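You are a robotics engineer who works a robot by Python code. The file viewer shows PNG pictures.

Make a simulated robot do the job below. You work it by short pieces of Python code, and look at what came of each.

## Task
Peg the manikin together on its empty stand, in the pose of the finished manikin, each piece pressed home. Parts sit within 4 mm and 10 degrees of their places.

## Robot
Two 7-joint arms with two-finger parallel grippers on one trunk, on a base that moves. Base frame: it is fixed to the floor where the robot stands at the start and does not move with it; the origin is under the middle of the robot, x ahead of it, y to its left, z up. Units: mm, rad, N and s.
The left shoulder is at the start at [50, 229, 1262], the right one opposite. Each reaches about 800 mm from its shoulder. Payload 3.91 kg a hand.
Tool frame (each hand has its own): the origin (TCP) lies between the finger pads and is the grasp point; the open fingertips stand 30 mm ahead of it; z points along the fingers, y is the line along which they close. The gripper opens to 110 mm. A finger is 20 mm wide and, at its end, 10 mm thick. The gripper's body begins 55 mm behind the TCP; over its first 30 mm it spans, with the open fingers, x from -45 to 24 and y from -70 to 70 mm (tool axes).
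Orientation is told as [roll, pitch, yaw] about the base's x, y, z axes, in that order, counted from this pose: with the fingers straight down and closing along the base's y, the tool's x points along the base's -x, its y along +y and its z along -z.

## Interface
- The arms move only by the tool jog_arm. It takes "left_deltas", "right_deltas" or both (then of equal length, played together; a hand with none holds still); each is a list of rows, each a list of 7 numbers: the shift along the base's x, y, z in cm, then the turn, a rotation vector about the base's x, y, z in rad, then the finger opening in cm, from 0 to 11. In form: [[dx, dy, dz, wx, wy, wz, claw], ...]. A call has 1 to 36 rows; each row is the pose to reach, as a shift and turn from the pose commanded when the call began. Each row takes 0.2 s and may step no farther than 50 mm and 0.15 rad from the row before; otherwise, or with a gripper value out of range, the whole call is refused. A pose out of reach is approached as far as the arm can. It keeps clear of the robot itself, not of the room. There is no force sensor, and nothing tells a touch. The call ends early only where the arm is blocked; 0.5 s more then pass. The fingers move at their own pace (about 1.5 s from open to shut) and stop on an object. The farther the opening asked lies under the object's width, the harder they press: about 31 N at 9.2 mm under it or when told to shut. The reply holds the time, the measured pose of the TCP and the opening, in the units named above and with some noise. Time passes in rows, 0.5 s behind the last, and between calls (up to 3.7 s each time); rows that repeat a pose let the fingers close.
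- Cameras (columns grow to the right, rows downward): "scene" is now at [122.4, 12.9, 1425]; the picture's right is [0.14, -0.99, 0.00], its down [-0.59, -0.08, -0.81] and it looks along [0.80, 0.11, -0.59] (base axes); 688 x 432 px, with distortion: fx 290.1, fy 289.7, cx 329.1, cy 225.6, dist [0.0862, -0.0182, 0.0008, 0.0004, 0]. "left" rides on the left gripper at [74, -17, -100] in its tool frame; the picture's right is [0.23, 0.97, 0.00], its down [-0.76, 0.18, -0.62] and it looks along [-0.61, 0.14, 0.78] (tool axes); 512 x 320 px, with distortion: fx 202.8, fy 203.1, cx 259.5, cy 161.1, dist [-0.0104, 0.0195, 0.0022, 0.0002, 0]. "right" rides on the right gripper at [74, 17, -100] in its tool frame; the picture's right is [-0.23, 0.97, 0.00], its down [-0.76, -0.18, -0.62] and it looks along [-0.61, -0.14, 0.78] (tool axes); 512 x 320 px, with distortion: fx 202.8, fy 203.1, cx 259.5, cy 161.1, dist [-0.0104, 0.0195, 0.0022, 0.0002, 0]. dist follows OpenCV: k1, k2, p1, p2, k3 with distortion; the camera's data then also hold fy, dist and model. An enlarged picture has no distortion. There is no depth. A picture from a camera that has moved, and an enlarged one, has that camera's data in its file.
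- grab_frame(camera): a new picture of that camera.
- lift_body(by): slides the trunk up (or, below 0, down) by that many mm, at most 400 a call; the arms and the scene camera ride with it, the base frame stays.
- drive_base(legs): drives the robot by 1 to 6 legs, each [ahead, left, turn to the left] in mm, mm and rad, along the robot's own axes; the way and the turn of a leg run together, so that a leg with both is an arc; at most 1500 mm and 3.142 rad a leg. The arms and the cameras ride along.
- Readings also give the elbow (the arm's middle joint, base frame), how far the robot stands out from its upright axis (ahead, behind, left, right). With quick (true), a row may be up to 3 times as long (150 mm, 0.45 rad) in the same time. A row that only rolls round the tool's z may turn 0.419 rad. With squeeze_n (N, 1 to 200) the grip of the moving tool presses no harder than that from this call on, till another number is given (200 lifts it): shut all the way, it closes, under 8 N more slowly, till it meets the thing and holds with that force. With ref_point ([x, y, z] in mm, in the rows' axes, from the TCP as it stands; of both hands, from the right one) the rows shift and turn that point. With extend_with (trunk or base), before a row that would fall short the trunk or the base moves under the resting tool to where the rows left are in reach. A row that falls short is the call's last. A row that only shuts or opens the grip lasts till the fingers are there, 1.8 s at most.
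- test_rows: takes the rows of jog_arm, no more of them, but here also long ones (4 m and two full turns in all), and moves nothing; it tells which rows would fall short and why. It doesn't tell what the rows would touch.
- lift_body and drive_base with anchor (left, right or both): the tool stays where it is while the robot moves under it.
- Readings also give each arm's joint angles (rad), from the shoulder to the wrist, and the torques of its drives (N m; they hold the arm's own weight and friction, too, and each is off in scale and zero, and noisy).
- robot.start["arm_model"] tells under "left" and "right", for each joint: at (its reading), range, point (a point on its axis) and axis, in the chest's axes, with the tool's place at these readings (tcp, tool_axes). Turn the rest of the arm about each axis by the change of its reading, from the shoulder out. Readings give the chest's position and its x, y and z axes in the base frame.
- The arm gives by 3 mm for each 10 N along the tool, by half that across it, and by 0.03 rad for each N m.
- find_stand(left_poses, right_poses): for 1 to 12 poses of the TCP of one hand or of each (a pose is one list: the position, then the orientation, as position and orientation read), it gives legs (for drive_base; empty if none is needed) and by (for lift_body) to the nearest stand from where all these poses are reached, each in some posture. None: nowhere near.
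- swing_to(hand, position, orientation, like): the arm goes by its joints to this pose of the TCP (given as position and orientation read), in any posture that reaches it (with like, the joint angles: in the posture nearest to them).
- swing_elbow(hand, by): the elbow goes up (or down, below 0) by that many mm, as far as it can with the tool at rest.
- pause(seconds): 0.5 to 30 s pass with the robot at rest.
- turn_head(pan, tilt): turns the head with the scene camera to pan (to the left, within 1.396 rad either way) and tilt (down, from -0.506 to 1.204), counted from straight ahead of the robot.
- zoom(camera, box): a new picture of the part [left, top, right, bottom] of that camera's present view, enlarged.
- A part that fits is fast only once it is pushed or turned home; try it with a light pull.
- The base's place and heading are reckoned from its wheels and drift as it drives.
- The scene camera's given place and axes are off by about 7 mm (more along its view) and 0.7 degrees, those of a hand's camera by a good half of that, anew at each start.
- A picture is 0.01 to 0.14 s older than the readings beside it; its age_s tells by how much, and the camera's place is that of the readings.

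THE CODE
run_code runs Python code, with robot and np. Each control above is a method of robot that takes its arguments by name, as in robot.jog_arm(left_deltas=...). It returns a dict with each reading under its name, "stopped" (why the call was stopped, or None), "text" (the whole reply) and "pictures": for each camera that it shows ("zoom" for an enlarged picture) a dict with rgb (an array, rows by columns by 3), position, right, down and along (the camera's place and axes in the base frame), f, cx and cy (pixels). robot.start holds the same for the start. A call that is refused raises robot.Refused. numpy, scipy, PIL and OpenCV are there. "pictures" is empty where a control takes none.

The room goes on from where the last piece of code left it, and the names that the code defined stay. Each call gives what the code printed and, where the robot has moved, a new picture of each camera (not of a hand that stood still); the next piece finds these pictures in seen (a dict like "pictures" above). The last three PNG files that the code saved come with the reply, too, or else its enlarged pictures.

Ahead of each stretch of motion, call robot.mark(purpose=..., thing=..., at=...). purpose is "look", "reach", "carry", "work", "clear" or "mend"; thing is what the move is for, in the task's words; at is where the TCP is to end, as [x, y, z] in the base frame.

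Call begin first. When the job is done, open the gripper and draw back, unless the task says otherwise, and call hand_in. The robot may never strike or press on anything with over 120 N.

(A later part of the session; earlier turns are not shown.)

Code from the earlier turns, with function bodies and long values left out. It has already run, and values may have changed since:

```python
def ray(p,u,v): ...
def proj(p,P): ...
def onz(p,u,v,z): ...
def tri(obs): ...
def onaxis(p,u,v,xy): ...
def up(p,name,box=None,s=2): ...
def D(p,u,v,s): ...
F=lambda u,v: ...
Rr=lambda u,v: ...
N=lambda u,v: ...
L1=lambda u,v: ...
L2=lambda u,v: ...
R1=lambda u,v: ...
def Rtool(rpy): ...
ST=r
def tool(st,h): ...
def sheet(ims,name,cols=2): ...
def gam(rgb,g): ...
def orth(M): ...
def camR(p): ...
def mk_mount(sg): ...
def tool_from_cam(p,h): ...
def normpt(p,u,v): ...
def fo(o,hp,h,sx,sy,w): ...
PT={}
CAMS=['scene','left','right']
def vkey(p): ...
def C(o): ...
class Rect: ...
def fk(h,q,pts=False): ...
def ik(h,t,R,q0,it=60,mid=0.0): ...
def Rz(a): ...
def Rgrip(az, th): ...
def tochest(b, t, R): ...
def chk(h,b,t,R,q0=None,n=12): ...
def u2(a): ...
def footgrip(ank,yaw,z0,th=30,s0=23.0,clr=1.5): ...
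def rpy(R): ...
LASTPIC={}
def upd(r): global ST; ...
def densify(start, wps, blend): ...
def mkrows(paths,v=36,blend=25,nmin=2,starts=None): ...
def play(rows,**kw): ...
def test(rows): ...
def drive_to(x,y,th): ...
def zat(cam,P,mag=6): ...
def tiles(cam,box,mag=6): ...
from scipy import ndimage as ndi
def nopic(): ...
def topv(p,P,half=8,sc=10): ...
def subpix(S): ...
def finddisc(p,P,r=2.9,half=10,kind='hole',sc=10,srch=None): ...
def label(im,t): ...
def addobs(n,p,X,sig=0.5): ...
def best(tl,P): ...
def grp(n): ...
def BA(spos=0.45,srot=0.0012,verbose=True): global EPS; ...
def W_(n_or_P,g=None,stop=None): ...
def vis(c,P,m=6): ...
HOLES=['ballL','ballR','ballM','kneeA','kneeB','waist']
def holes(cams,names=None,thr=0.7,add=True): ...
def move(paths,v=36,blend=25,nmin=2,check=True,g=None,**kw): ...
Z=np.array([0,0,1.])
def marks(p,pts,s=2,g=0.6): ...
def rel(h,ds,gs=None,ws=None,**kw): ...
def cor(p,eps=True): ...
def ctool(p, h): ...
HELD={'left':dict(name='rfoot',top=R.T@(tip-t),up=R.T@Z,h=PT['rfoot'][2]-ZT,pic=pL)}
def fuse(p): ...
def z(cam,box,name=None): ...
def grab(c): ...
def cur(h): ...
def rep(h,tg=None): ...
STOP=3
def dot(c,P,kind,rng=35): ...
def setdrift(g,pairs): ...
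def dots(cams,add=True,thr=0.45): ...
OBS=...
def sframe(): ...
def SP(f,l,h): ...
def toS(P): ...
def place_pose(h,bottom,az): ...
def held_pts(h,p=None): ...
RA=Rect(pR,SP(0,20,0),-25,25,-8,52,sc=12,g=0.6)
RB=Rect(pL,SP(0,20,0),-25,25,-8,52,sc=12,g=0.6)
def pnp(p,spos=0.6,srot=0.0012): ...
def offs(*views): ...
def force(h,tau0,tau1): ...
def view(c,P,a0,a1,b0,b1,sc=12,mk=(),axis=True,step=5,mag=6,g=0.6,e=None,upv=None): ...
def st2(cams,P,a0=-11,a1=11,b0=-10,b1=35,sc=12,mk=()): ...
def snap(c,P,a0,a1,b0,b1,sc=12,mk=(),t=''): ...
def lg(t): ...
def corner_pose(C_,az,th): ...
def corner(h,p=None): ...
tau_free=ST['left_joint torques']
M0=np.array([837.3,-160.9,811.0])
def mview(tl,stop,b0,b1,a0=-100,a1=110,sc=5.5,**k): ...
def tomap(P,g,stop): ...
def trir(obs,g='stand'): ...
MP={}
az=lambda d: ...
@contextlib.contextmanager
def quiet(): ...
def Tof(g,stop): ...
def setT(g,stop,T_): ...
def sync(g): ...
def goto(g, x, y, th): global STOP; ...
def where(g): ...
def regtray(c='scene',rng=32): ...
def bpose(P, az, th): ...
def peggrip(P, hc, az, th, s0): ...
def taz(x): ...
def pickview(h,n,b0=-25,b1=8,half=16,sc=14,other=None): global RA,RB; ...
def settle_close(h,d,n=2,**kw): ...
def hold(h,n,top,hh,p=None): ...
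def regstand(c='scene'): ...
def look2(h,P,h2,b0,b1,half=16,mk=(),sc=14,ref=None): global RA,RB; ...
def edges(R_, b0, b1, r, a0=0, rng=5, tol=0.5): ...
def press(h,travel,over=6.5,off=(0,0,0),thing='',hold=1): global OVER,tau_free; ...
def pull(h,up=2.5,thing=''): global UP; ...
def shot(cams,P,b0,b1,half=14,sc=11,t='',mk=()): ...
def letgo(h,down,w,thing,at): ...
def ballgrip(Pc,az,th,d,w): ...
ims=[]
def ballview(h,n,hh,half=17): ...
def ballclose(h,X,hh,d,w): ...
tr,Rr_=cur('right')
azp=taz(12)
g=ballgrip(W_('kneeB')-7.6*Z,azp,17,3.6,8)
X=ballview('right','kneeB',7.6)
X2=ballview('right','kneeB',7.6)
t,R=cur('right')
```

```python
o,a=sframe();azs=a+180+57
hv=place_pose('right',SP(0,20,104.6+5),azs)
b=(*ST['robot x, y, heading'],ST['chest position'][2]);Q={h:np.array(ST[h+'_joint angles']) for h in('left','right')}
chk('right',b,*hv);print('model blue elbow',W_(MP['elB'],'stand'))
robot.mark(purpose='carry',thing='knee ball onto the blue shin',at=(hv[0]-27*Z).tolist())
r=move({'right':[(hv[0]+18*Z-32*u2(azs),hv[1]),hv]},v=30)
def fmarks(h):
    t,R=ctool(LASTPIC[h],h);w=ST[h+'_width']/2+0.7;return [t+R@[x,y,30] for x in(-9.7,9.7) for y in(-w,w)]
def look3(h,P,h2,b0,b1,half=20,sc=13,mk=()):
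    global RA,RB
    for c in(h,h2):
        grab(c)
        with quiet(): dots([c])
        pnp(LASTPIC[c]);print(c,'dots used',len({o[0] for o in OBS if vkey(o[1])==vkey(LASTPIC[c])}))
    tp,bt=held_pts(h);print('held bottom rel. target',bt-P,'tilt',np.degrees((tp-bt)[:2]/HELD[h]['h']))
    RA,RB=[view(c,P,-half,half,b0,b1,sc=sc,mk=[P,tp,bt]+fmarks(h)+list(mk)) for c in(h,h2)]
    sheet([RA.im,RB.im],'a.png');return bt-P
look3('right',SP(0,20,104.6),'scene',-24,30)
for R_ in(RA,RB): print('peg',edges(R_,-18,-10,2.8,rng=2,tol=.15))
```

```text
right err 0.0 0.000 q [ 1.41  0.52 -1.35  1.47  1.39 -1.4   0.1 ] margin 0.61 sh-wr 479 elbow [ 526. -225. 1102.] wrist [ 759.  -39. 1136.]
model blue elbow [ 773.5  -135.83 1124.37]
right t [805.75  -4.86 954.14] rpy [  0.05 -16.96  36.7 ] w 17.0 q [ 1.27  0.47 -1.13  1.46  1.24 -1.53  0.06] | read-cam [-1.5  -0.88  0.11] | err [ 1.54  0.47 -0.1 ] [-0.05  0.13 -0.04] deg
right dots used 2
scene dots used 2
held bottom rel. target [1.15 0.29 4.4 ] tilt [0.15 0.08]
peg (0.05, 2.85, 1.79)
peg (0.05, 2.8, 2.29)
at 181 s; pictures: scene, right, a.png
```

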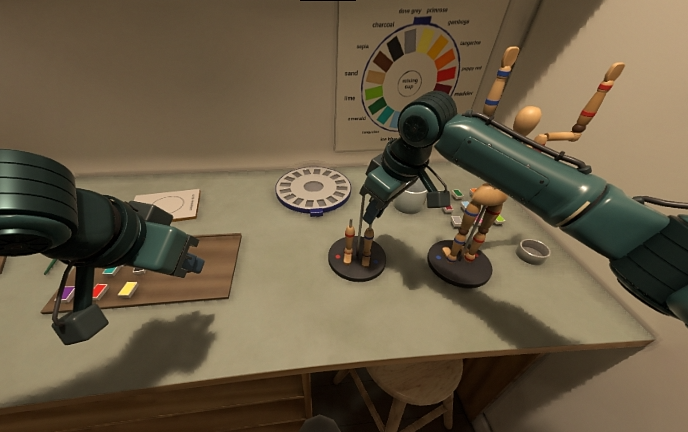

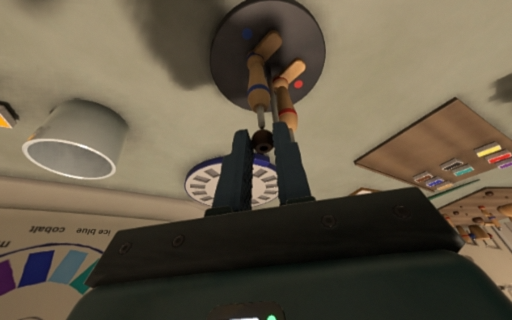

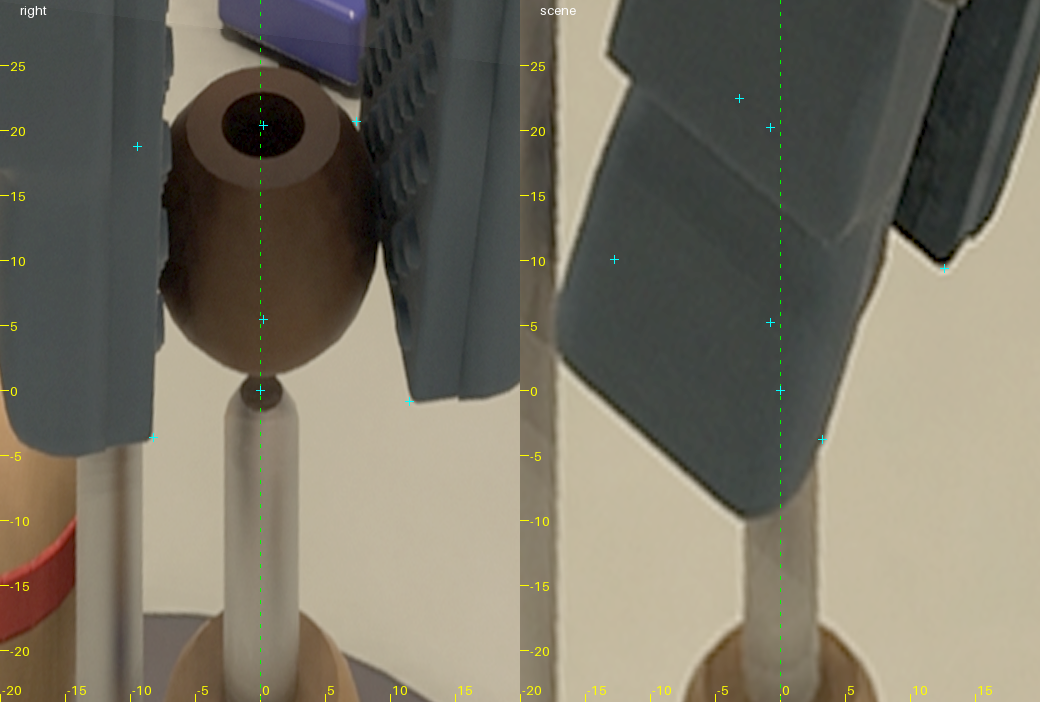

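```python
off=np.array([1.2,0.2,0]);tau0=ST['right_joint torques']
robot.mark(purpose='work',thing='knee ball threaded on the blue shin',at=(cur('right')[0]-26.5*Z-off).tolist())
r=rel('right',[-off-k*Z for k in(0.8,2.5,4.5,7,10,13.5,16)]);print(force('right',tau0,ST['right_joint torques']))
d=look3('right',SP(0,20,82.5),'scene',-10,40)
```

```text
[1.39 0.8  0.43]
right dots used 2
scene dots used 2
held bottom rel. target [-0.7  -0.64  9.65] tilt [-0.01  0.15]
at 182 s; pictures: scene, right, a.png
```

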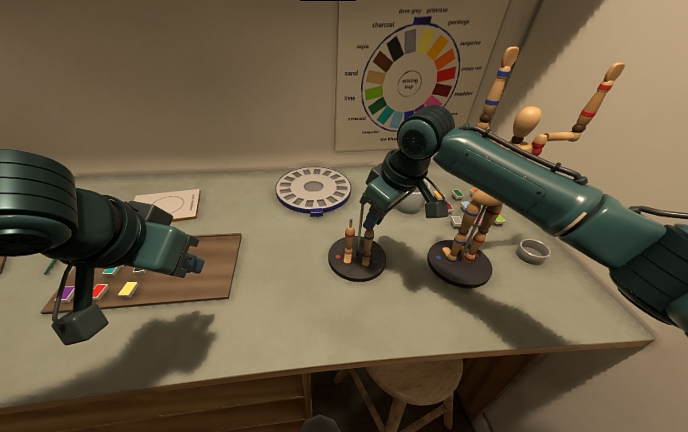

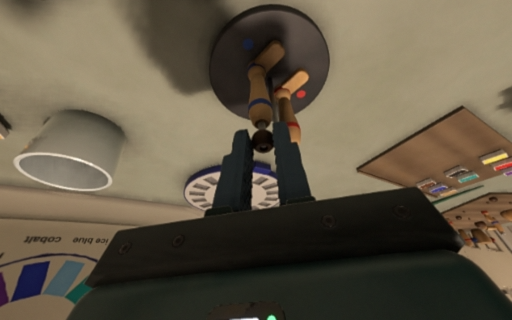

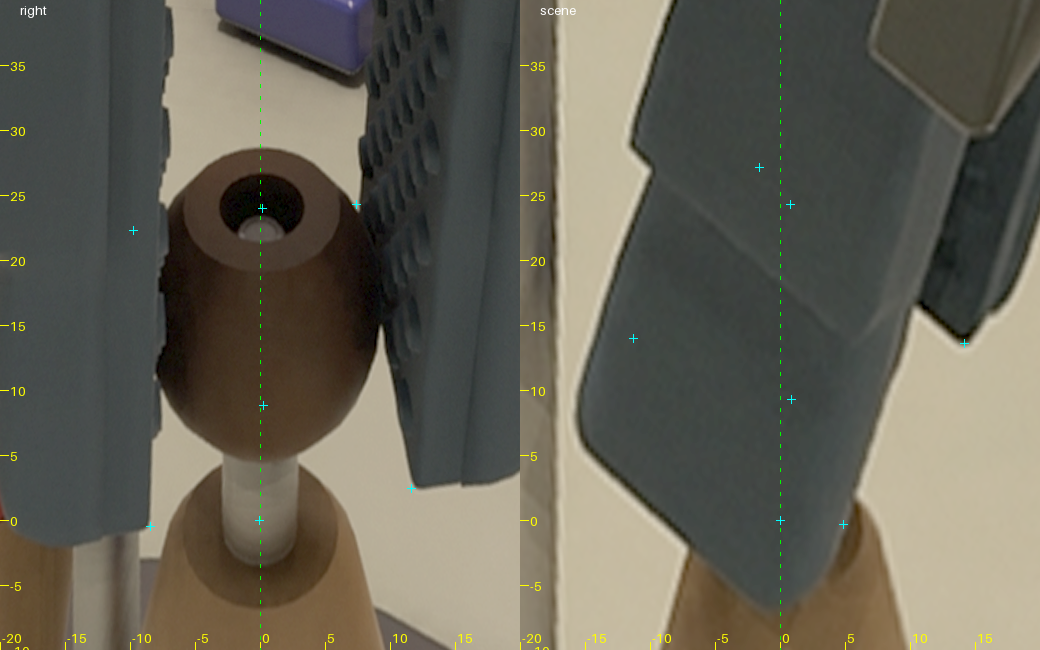

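```python
def presspull(h,travel,P,b0,b1,thing,over=7,up=3.3,off=(0,0,0),cams=None,half=14,sc=10):
    cams=cams or [h,'scene']
    press(h,travel,over,off,thing);Fz=force(h,tau_free,ST[h+'_joint torques'])[2]
    A=shot(cams,P,b0,b1,half=half,t='pressed',sc=sc)
    if Fz<5 or Fz>22:
        print('unexpected load, not pulled');sheet(A,'a.png',cols=len(A));return
    pull(h,up,thing);B=shot(cams,P,b0,b1,half=half,t='pulled',sc=sc)
    sheet([x for ab in zip(A,B) for x in ab],'a.png',cols=2*len(A))
presspull('right',9.2,SP(0,20,0),60,115,'knee ball',off=(-0.3,-0.3,0))
```

```text
pressed F [ 1.82 -0.67  4.46]
pressed right held top, bottom in stand frame [ 0.29 20.73 95.93] [ 0.23 20.72 80.94]
unexpected load, not pulled
at 184 s; pictures: scene, right, a.png
```

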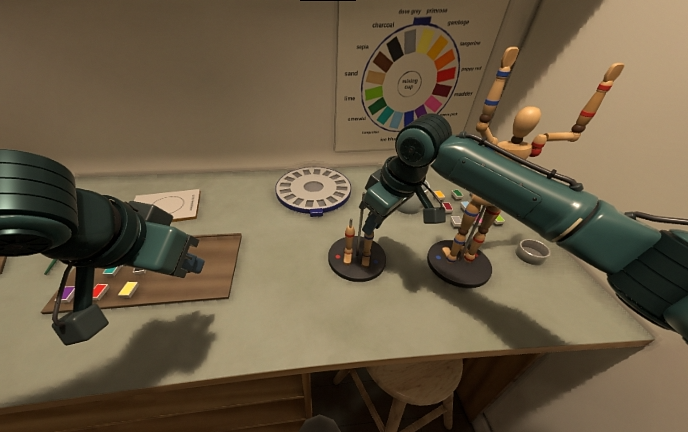

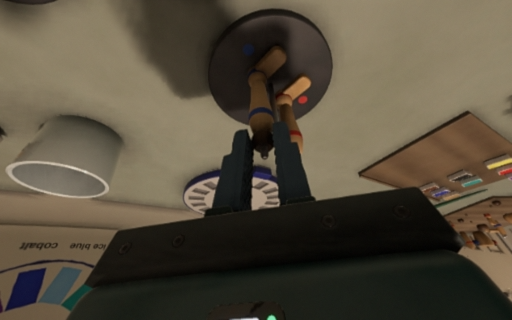

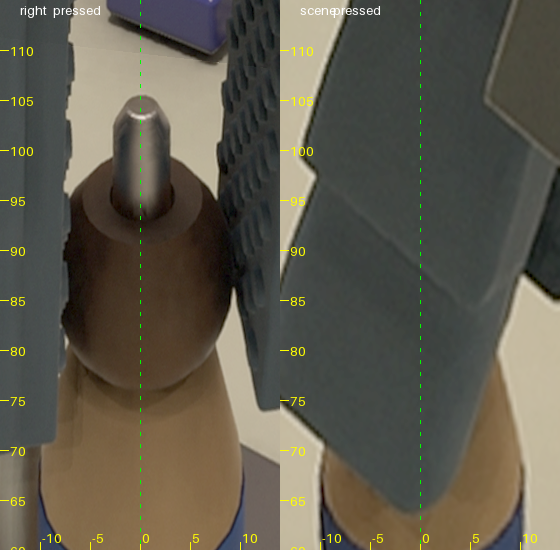

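```python
ZT=807.2
rel('right',[-1.5*Z,-3.3*Z,-3.3*Z]);print(force('right',tau_free,ST['right_joint torques']));OVER=8.8
A=shot(['right','scene'],SP(0,20,0),60,115,t='pressed',sc=10)
pull('right',3.5,'knee ball');B=shot(['right','scene'],SP(0,20,0),60,115,t='pulled',sc=10)
sheet([x for ab in zip(A,B) for x in ab],'a.png',cols=4)
```

```text
[-0.15 -0.22  9.92]
pressed right held top, bottom in stand frame [ 0.2  20.63 96.12] [ 0.1  20.57 81.12]
pulled F [-0.15 -1.88 -2.13]
pulled right held top, bottom in stand frame [  1.08  20.02 100.44] [ 1.04 20.08 85.44]
at 186 s; pictures: scene, right, a.png
```

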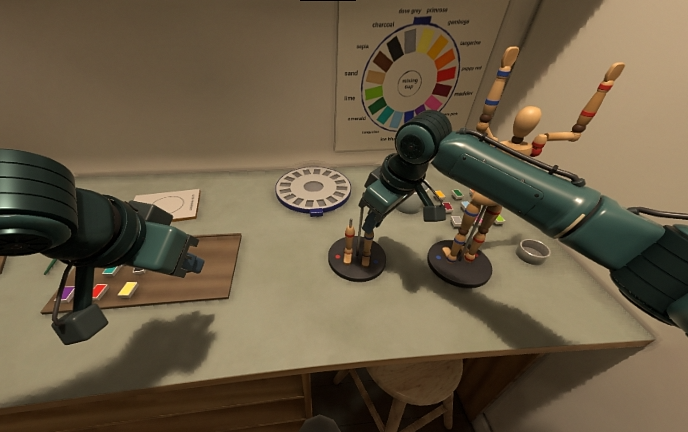

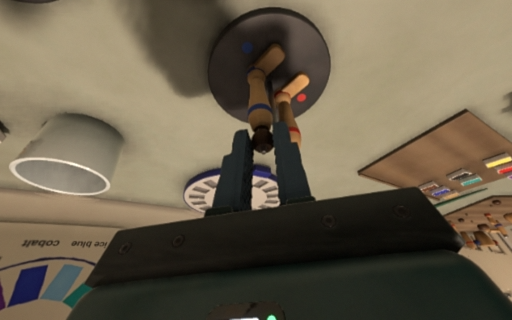

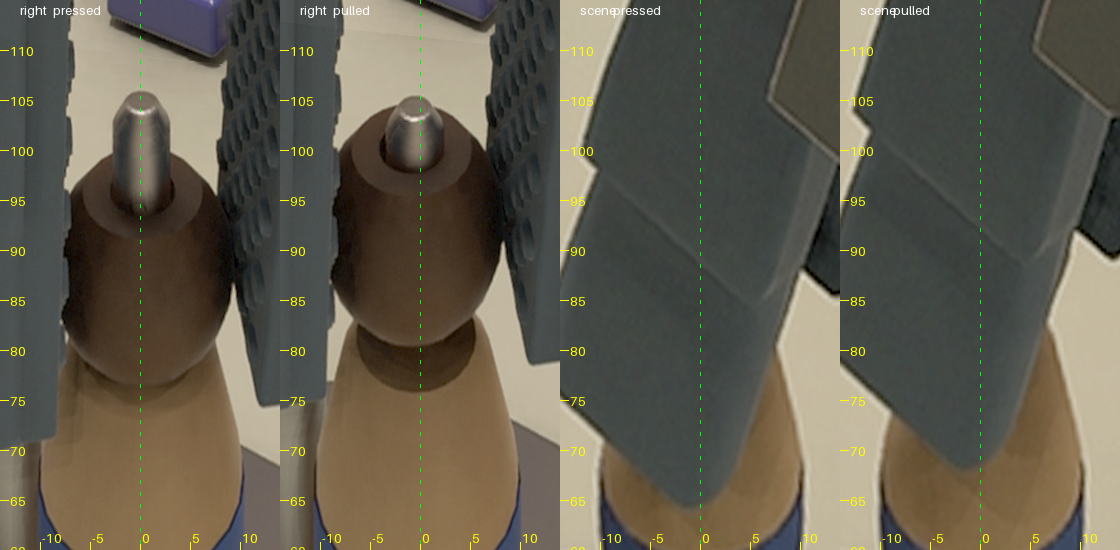

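```python
HELD['right']['h']=13.5;HELD['left']['h']=13.5
robot.mark(purpose='work',thing='knee ball lifted clear and pressed home again',at=(cur('right')[0]-4.3*Z).tolist())
r=rel('right',[k*Z for k in(4,11,18,22,22)])
d=look3('right',SP(0,20,104.6),'scene',-24,30)
```

```text
right dots used 2
scene dots used 2
held bottom rel. target [-1.4   0.57  5.01] tilt [0.11 0.1 ]
at 187 s; pictures: scene, right, a.png
```

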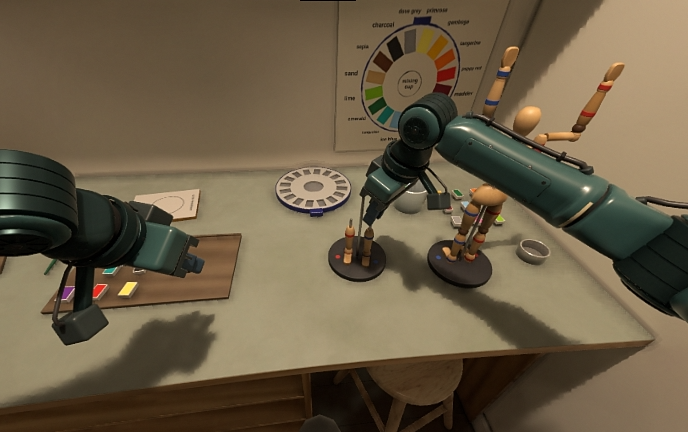

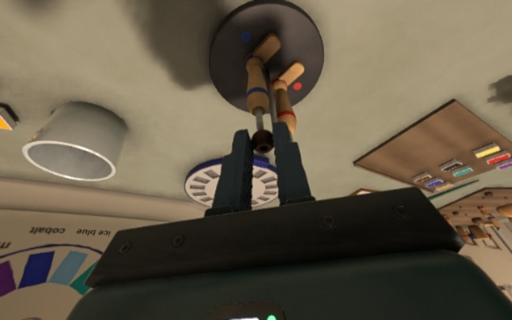

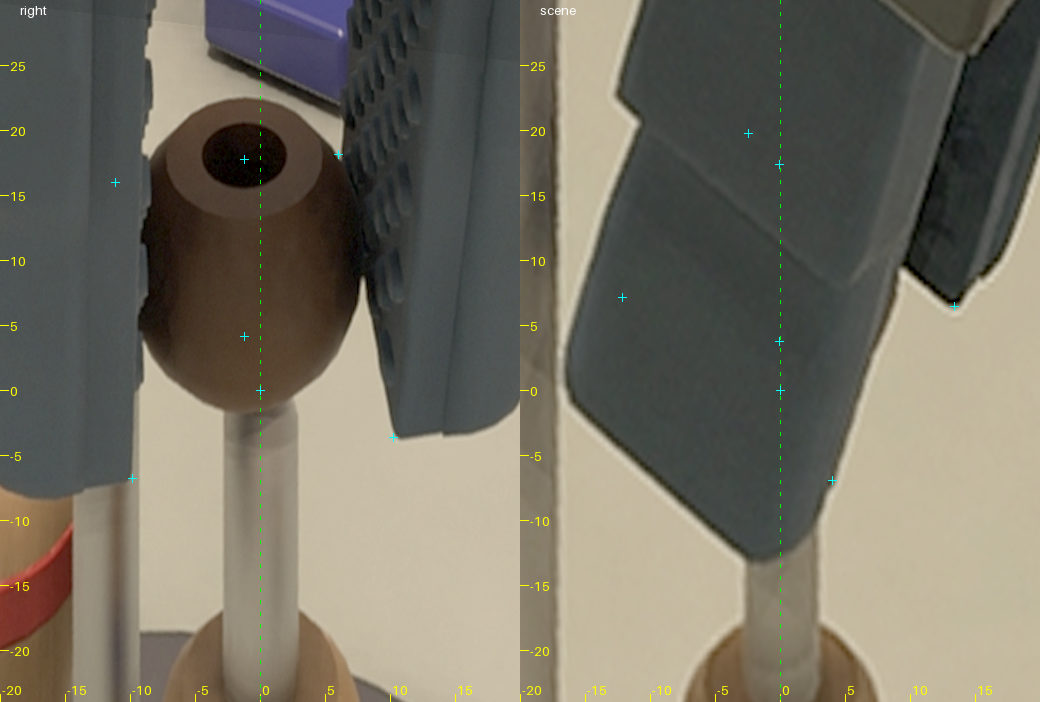

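```python
press('right',27.0,11.5,(-0.9,0.4,0),'knee ball',hold=2)
A=shot(['right','scene'],SP(0,20,0),60,115,t='pressed',sc=10)
pull('right',1.8,'knee ball');B=shot(['right','scene'],SP(0,20,0),60,115,t='pulled',sc=10)
sheet([x for ab in zip(A,B) for x in ab],'a.png',cols=4)
```

```text
pressed F [ 1.27  1.55 11.61]
pressed right held top, bottom in stand frame [-0.6  19.7  92.44] [-0.7  19.62 78.94]
pulled F [ 1.48  1.8  -1.48]
pulled right held top, bottom in stand frame [ 0.31 20.54 98.09] [ 0.33 20.59 84.59]
at 191 s; pictures: scene, right, a.png
```

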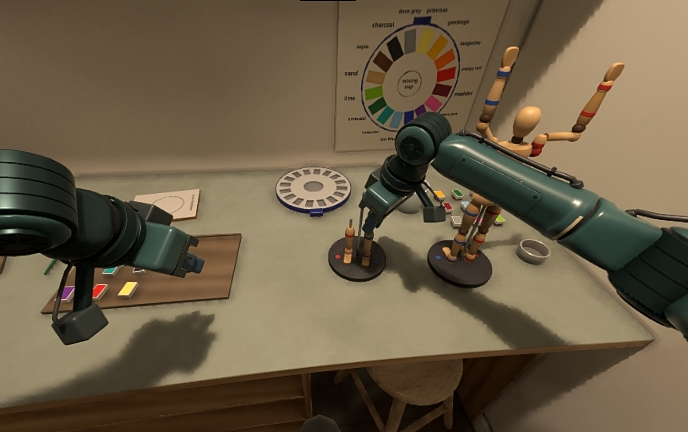

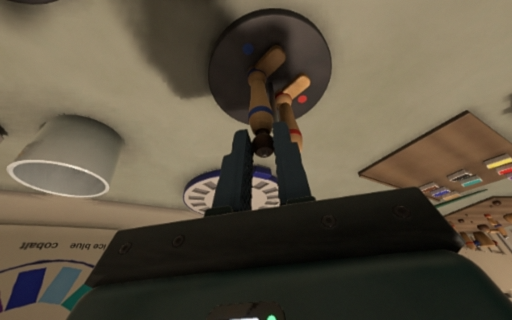

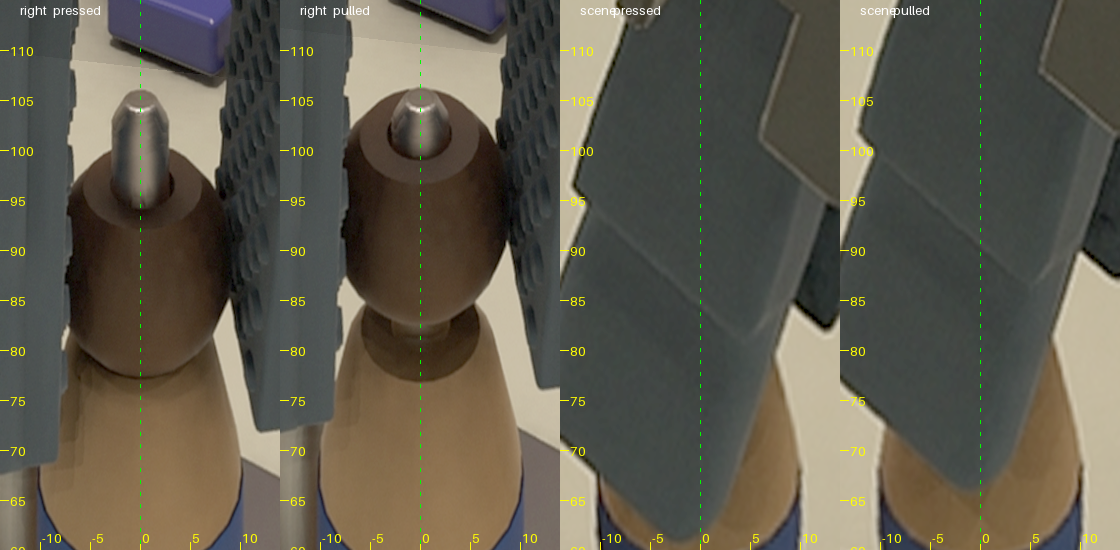

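```python
cR=bpose([400,-200,1000],10,30)
robot.mark(purpose='clear',thing='knee ball',at=cR[0].tolist())
rel('right',[-3*Z,-5.5*Z,-5.5*Z,-5.5*Z],gs=[0,0,0,24]);HELD.pop('right')
t,R=cur('right');azr=azs
r=move({'right':[(t+25*Z-25*u2(azr),R),cR]},v=34,blend=20)
azs=a+180-78
hv=place_pose('left',SP(0,-20,104.6+5),azs)
robot.mark(purpose='carry',thing='knee ball onto the red shin',at=(hv[0]-27*Z).tolist())
r=move({'left':[(hv[0]+18*Z-32*u2(azs),hv[1]),hv]},v=32)
d=look3('left',SP(0,-20,104.6),'scene',-24,30)
for R_ in(RA,RB): print('peg',edges(R_,-18,-10,2.8,rng=2,tol=.15))
grab('right')
with quiet(): dots(['right'])
pnp(LASTPIC['right'])
mo=W_(M0,'stand')
vs=[view('right',SP(0,20,0),-14,14,58,110,sc=11,mk=[SP(0,20,89),SP(0,20,104.6)]),view('right',W_(M0+[0,20,0],'stand'),-14,14,58,110,sc=11,mk=[W_(M0+[0,20,89],'stand')])]
sheet([v.im for v in vs],'b.png');print([v.P0-v.o for v in vs])
```

```text
right t [627.95 -76.79 999.59] rpy [ -0.13 -30.08  -0.59] w 24.0 q [ 1.11  1.04 -0.97  2.41  1.09 -1.62  1.04] | read-cam [-0.7  -0.02 -1.18] | err [-1.35  0.3  -0.41] [-0.11 -0.08  0.17] deg
left t [828.36  47.24 950.42] rpy [ -0.24 -30.07 -98.37] w 17.4 q [ 1.34  0.15 -1.23  1.04  1.56 -1.32 -0.73] | read-cam [-1.71 -0.49  0.96] | err [ 0.86 -0.32 -1.  ] [ 0.12  0.18 -0.24] deg
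left dots used 1
scene dots used 2
held bottom rel. target [ 1.14 -0.39  4.04] tilt [ 0.16 -0.11]
peg (-0.1, 2.9, 1.31)
peg (-0.1, 2.8, 2.44)
[array([ 303.18,   59.21, -235.8 ]), array([ 260.77, -120.28, -235.79])]
at 200 s; pictures: scene, right, left, a.png, b.png
```

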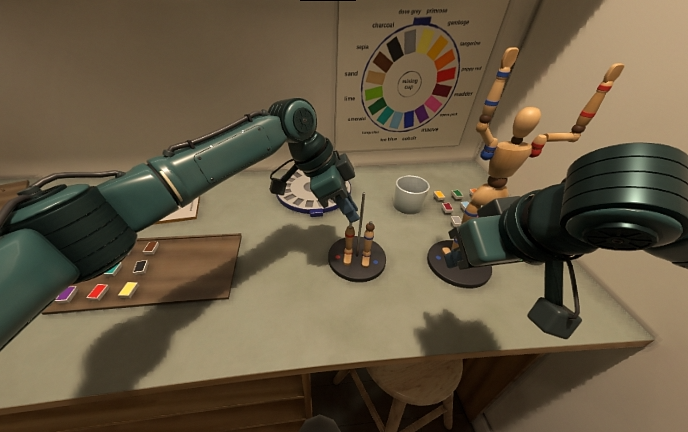

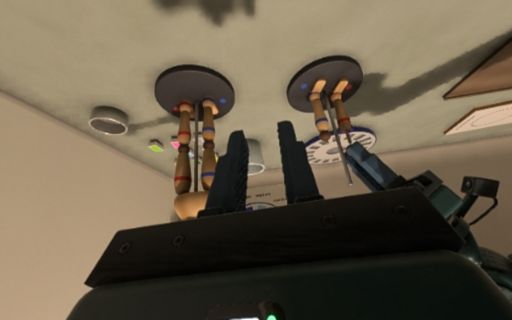

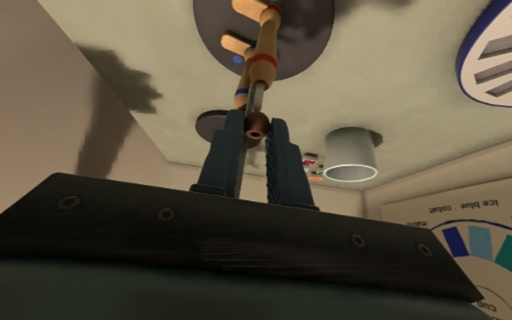

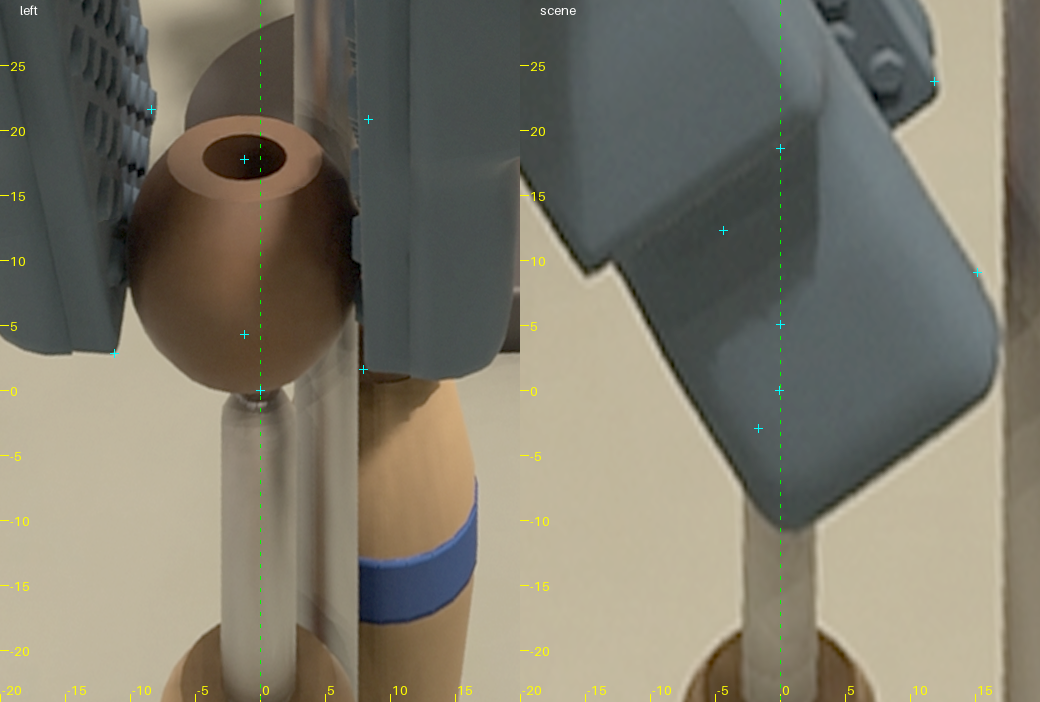

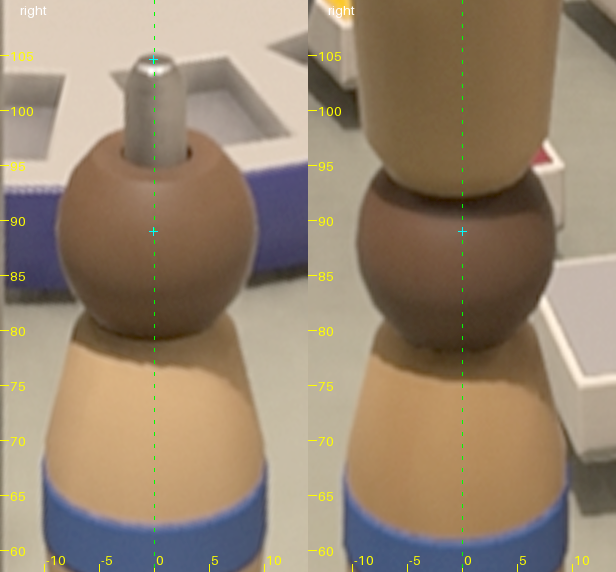

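```python
off=np.array([1.1,-0.3,0]);tau0=ST['left_joint torques']
robot.mark(purpose='work',thing='knee ball threaded on the red shin',at=(cur('left')[0]-26*Z-off).tolist())
r=rel('left',[-off-k*Z for k in(0.8,2.5,4.5,7,10,13.5,16)]);Fq=force('left',tau0,ST['left_joint torques']);print(Fq)
d=look3('left',SP(0,-20,82.5),'scene',-10,40)
if Fq[2]<4 and d[2]<12.5: presspull('left',d[2],SP(0,-20,0),60,115,'knee ball',over=6.5,up=2.0)
```

```text
[-1.42  2.36  1.5 ]
left dots used 1
scene dots used 2
held bottom rel. target [-0.31  0.54 11.37] tilt [ 0.13 -0.08]
pressed F [ 0.2  -1.92 13.05]
pressed left held top, bottom in stand frame [  0.13 -19.61  95.66] [  0.07 -19.53  82.16]
pulled F [-0.51  0.07 -0.42]
pulled left held top, bottom in stand frame [ -0.15 -20.36  95.9 ] [ -0.12 -20.37  82.4 ]
at 205 s; pictures: scene, left, a.png
```

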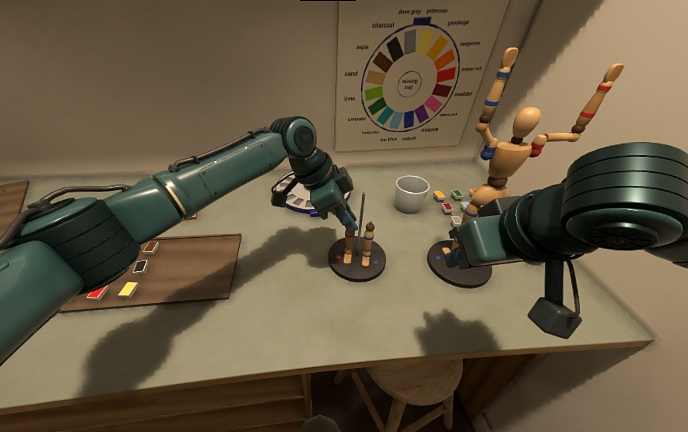

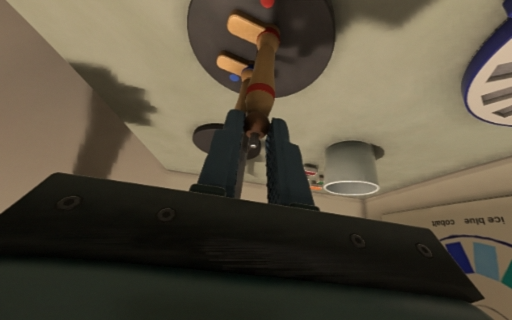

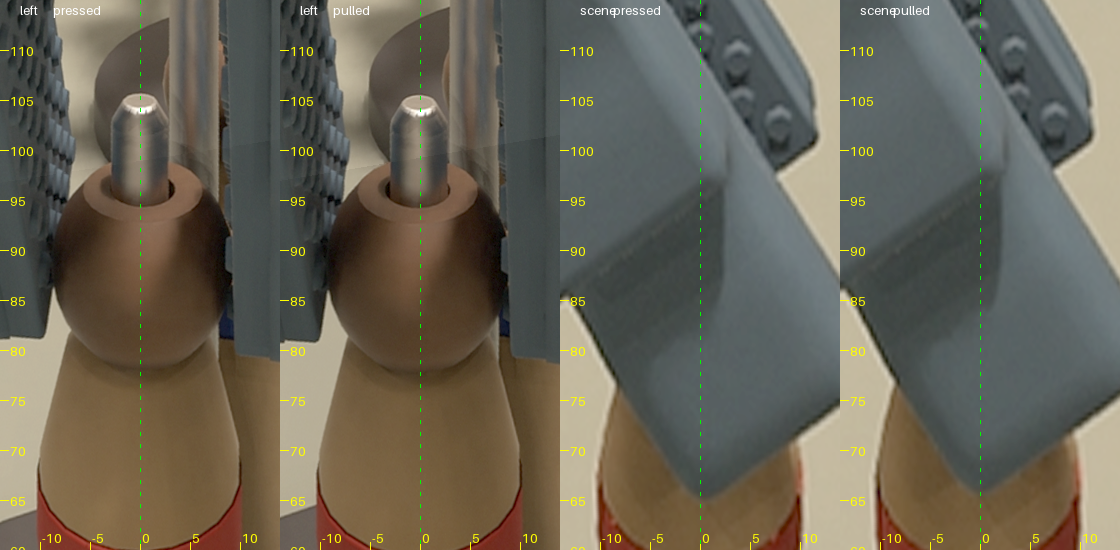

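```python
rel('left',[2.2*Z,2.2*Z]);print('pulled F',force('left',tau_free,ST['left_joint torques']))
sheet(shot(['left','scene'],SP(0,-20,0),60,115,t='pulled',sc=10),'a.png')
```

```text
pulled F [ 1.54 -2.71 -1.82]
pulled left held top, bottom in stand frame [ -0.16 -20.25  98.64] [ -0.13 -20.27  85.14]
at 205 s; pictures: scene, a.png
```

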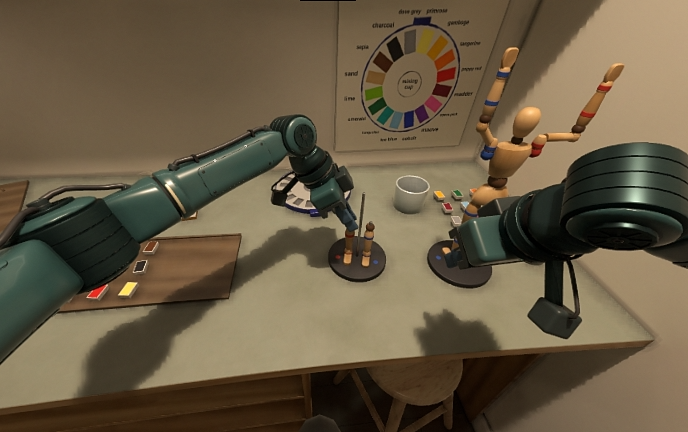

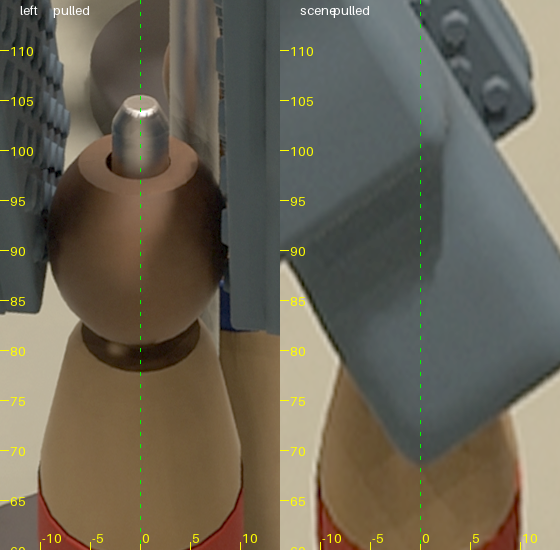

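```python
cL=bpose([400,200,990],-20,45)
robot.mark(purpose='clear',thing='knee ball',at=cL[0].tolist())
rel('left',[-2*Z,-3.3*Z,-3.3*Z,-3.3*Z],gs=[0,0,0,23]);HELD.pop('left')
t,R=cur('left');tr,Rr_=cur('right')
r=move({'left':[(t+25*Z-25*u2(azs),R),(t+45*Z-110*u2(azs+25),Rgrip(azs+35,38),26),(*cL,33)],'right':[(*bpose([400,-200,990],10,45),34)]},v=36,blend=30)
ims=[]
for l in(20,-20): ims+=shot(['scene'],SP(0,l,0),70,112,sc=9)
robot.mark(purpose='reach',thing='thighs on the tray',at=[1150,1020,870])
goto('tray',408,1175,-0.022)
regtray()
with quiet(): holes(['left','right'])
for c in('left','right'): pnp(LASTPIC[c])
def locate(n,cams,b0,b1,r,z0=None,half=18,sc=9,bb=(-6,75),upd_=True):
    P=W_(n)*[1,1,0]+(ZT if z0 is None else z0)*Z;vs=[];ims=[]
    for c in cams:
        R_=view(c,P,-half,half,*bb,sc=sc,step=10,mk=[W_(n)]);e=edges(R_,b0,b1,r,rng=half-r-1.5);print(n,c,e);vs.append((R_,e[0]));ims.append(R_.im)
    off=offs(*vs);print(' off',off,'resid',[round(float(v[0].e@off-v[1]),2) for v in vs])
    if upd_: PT[n][:2]=tomap(W_(n)+off,'tray',STOP)[:2]
    return ims
sheet(ims,'b.png')
ims=locate('bthigh',CAMS,40,44,12,half=18,sc=6)+locate('rthigh',CAMS,40,44,12,half=18,sc=6);sheet(ims,'a.png',cols=6)
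```

```text
Traceback (most recent call last):
  File "code102", line 6, in <module>
    r=move({'left':[(t+25*Z-25*u2(azs),R),(t+45*Z-110*u2(azs+25),Rgrip(azs+35,38),26),(*cL,33)],'right':[(*bpose([400,-200,990],10,45),34)]},v=36,blend=30)
  File "code29", line 10, in move
    if 'fall short' in tx: raise RuntimeError('NOT MOVED: '+tx)
                           ^^^^^^^^^^^^^^^^^^^^^^^^^^^^^^^^^^^^
RuntimeError: NOT MOVED: right hand would fall short: row 15, 16 (row 15: joint 4 at its end (1 is at the shoulder); short by 3.0 mm and 0.035 rad; the last pose is in reach with the trunk moved by 50.0 mm; with extend_with the robot looks for a place from which the rows are in reach)
at 206 s; pictures: scene, left
```

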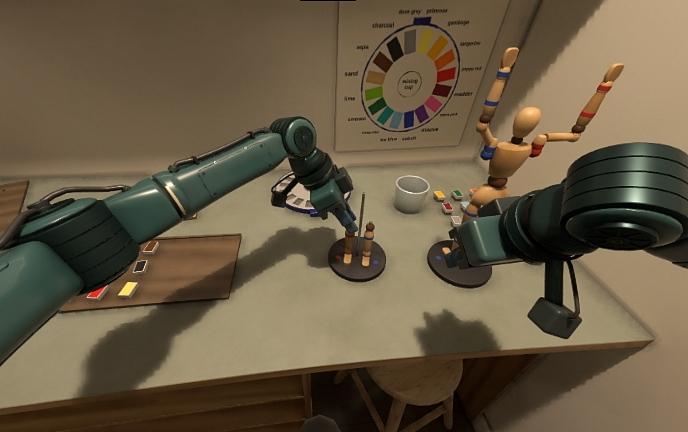

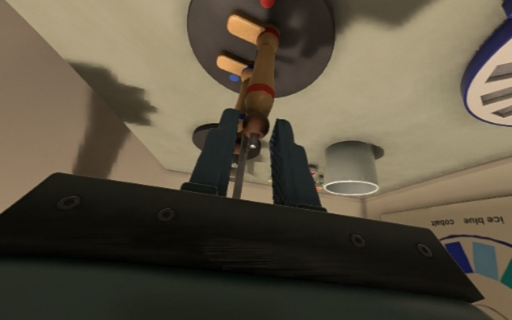

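```python
cL=bpose([430,200,990],-20,45)
r=move({'left':[(t+25*Z-25*u2(azs),R),(t+45*Z-110*u2(azs+25),Rgrip(azs+35,38),26),(*cL,33)],'right':[(*bpose([430,-200,990],10,45),34)]},v=36,blend=30)
ims=[]
for l in(20,-20): ims+=shot(['scene'],SP(0,l,0),70,112,sc=9)
robot.mark(purpose='reach',thing='thighs on the tray',at=[1150,1020,870])
goto('tray',408,1175,-0.022)
regtray()
with quiet(): holes(['left','right'])
for c in('left','right'): pnp(LASTPIC[c])
def locate(n,cams,b0,b1,r,z0=None,half=18,sc=9,bb=(-6,75),upd_=True):
    P=W_(n)*[1,1,0]+(ZT if z0 is None else z0)*Z;vs=[];ims=[]
    for c in cams:
        R_=view(c,P,-half,half,*bb,sc=sc,step=10,mk=[W_(n)]);e=edges(R_,b0,b1,r,rng=half-r-1.5);print(n,c,e);vs.append((R_,e[0]));ims.append(R_.im)
    off=offs(*vs);print(' off',off,'resid',[round(float(v[0].e@off-v[1]),2) for v in vs])
    if upd_: PT[n][:2]=tomap(W_(n)+off,'tray',STOP)[:2]
    return ims
sheet(ims,'b.png')
ims=locate('bthigh',CAMS,39,43,12,half=18,sc=6)+locate('rthigh',CAMS,39,43,12,half=18,sc=6);sheet(ims,'a.png',cols=6)
```

```text
left t [733.07 310.74 988.53] rpy [ -0.08 -45.23 -30.49] w 33.4 q [ 1.04  1.19 -1.08  2.41  0.85 -1.17  0.9 ] | read-cam [-1.14  0.52  1.33] | err [-0.85  0.59 -1.47] [-0.17 -0.17  0.28] deg
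right t [658.86 -85.56 989.56] rpy [ -0.13 -44.82  -1.19] w 33.0 q [ 0.98  1.09 -1.01  2.43  0.73 -1.4   1.07] | read-cam [-0.11  0.11 -1.52] | err [ 0.09 -2.83 -0.44] [-0.09  0.18 -0.45] deg
base [428.0, 1145.2, -0.098] dt 8.699999999999989
drift [ 15.28 -59.48] -4.725837952066513
{'ballL': [-0.1, 0.2], 'ballR': [0.1, -0.1], 'ballM': [-0.0, -0.0], 'waist': [-0.0, -0.1]} robot in map [ 399.57 1154.02   -0.02]
bthigh scene (0.95, 12.0, 2.54)
bthigh left (-4.0, 12.1, nan)
bthigh right (1.0, 11.5, nan)
 off [ 6.47 -1.44  0.  ] resid [-1.4, 0.67, 0.86]
rthigh scene (1.2, 11.95, 3.89)
rthigh left (2.6, 11.85, 1.89)
rthigh right (0.25, 12.0, 2.43)
 off [-2.75 -1.13  0.  ] resid [0.2, -0.11, -0.12]
at 219 s; pictures: scene, right, left, b.png, a.png
```

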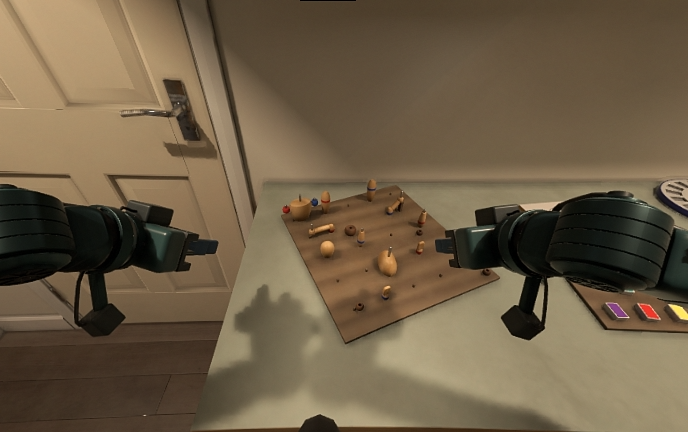

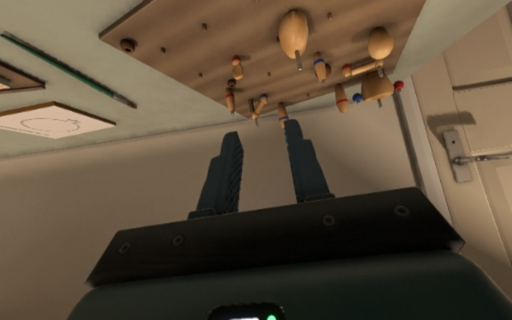

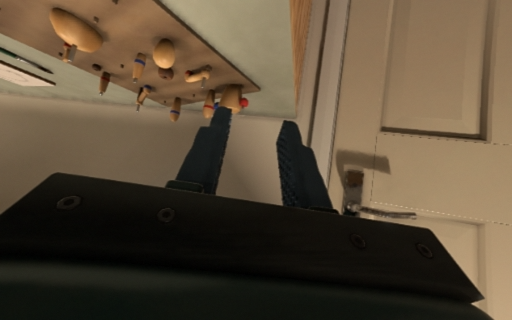

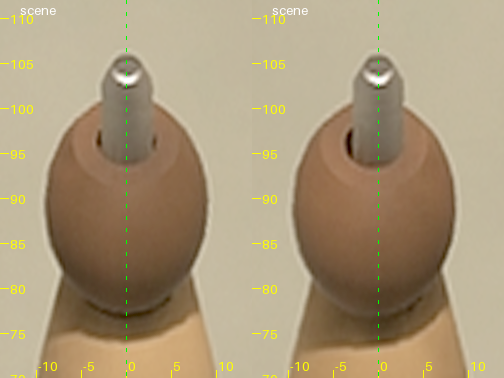

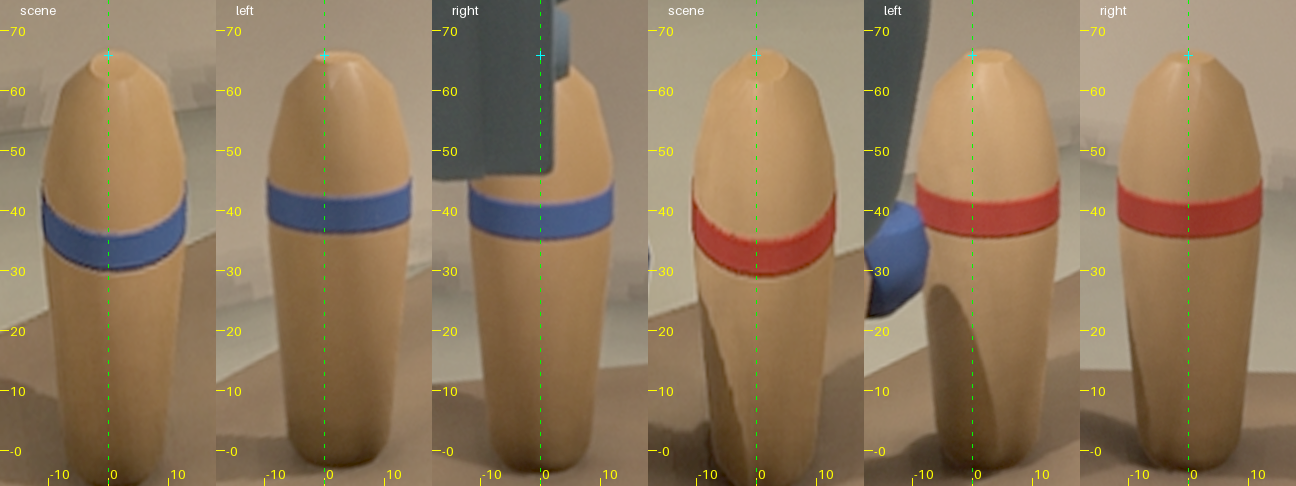

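```python
def edges(R_,b0,b1,r,a0=0,rng=5,tol=0.5):
    v0,v1=int(R_.px(0,b1)[1]),int(R_.px(0,b0)[1]);I=np.log(R_.rgb[v0:v1].astype(float)+8)
    G=np.linalg.norm(ndi.gaussian_filter1d(I,max(.8,R_.sc*0.12),axis=1,order=1),axis=2)*R_.sc
    G=np.sqrt(np.maximum(0,ndi.uniform_filter1d(G,max(1,int(R_.sc*.5)),axis=0)))
    cs=a0+np.arange(-rng,rng,.05);rs=r+np.arange(-tol,tol+.01,.05);S=np.zeros(len(cs));Rb=np.zeros(len(cs))
    for i,c in enumerate(cs):
        il=np.clip(np.round((c-rs-R_.a0)*R_.sc).astype(int),0,G.shape[1]-1);ir=np.clip(np.round((c+rs-R_.a0)*R_.sc).astype(int),0,G.shape[1]-1)
        M=G[:,il]*G[:,ir];S[i]=M.max(1).mean();Rb[i]=rs[M.mean(0).argmax()]
    S=ndi.gaussian_filter1d(S,1.5);i=S.argmax();return round(float(cs[i]),2),round(float(Rb[i]),2),round(float(S[i]),2)
PT['bthigh']=np.array([1184.,1013.2,873]);locate('bthigh',CAMS,39,43,12,half=18,sc=8);print(PT['bthigh'],PT['rthigh'])
azp=taz(-30);g=peggrip(W_('rthigh'),ZT+41,azp,45,2.5)
robot.mark(purpose='reach',thing='red thigh',at=g[0].tolist())
r=move({'left':[(g[0]+85*Z-45*u2(azp),g[1]),(g[0]+45*Z-8*u2(azp),g[1]),(g[0]+4*Z,g[1])]},v=32,blend=30)
pickview('left','rthigh',b0=-45,b1=8,half=24,sc=11);print(edges(RA,-26,-22,12,rng=5))
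```

```text
bthigh scene (0.95, 12.0, 2.59)
bthigh left (2.45, 11.9, 2.15)
bthigh right (-0.0, 11.95, 1.89)
 off [-3.37 -0.14  0.  ] resid [0.13, -0.06, -0.08]
[1180.65 1012.79  873.  ] [1128.35 1138.44  873.  ]
left t [1140.9  1078.9   878.29] rpy [ -0.25 -44.91 -34.55] w 33.4 q [ 1.2   0.06 -1.19  0.73  0.95 -0.74  0.16] | read-cam [-1.    0.01  1.01] | err [ 1.55 -0.22 -2.19] [-0.09  0.17  0.01] deg
part top in tool [-7.05 -0.69 14.51]  corner rel. top [ -0.59   1.16 -23.01]
(0.15, 12.05, 6.57)
at 222 s; pictures: scene, left, a.png
```

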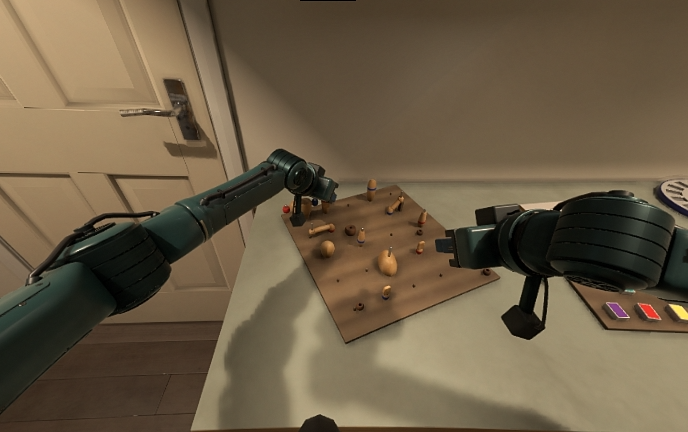

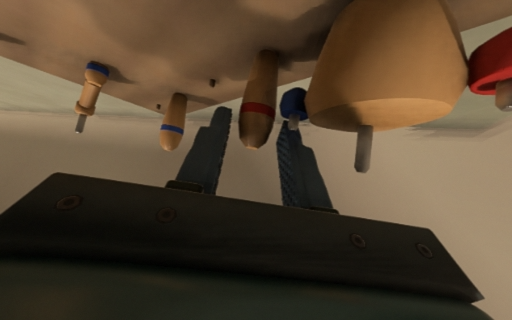

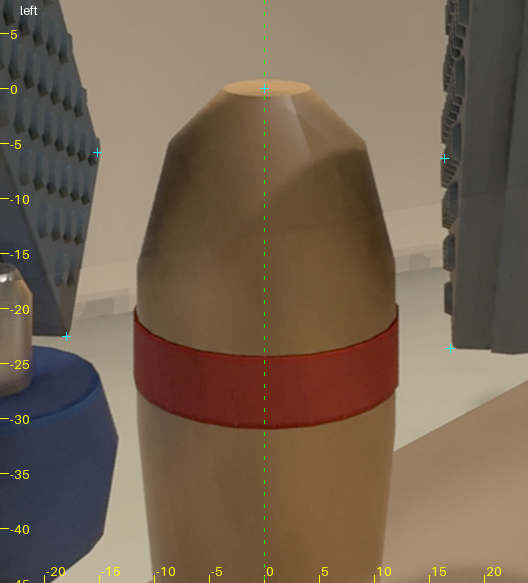

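```python
t,R=ctool(LASTPIC['left'],'left')
settle_close('left',-0.85*R[:,1]-0.9*u2(azp)-3*Z)
pickview('left','rthigh',b0=-70,b1=8,half=20,sc=8);print(edges(RA,-30,-26,12,rng=5),edges(RA,-62,-55,8.8,rng=5,tol=1))
hold('left','rthigh',W_('rthigh'),65.7);HELD['left']['top'][1]=0
```

```text
left t [1139.43 1079.28  876.62] rpy [ -0.15 -44.9  -34.59] w 21.1 q [ 1.2   0.07 -1.19  0.74  0.95 -0.74  0.17] | read-cam [-1.06  0.04  1.36]
part top in tool [-9.25 -0.19 14.33]  corner rel. top [ -2.04   1.58 -24.69]
(-0.1, 11.85, 4.65) (-0.35, 8.75, 1.03)
held rthigh [-9.25 -0.19 14.33] [-0.71 -0.   -0.71]
at 223 s; pictures: scene, left, a.png
```

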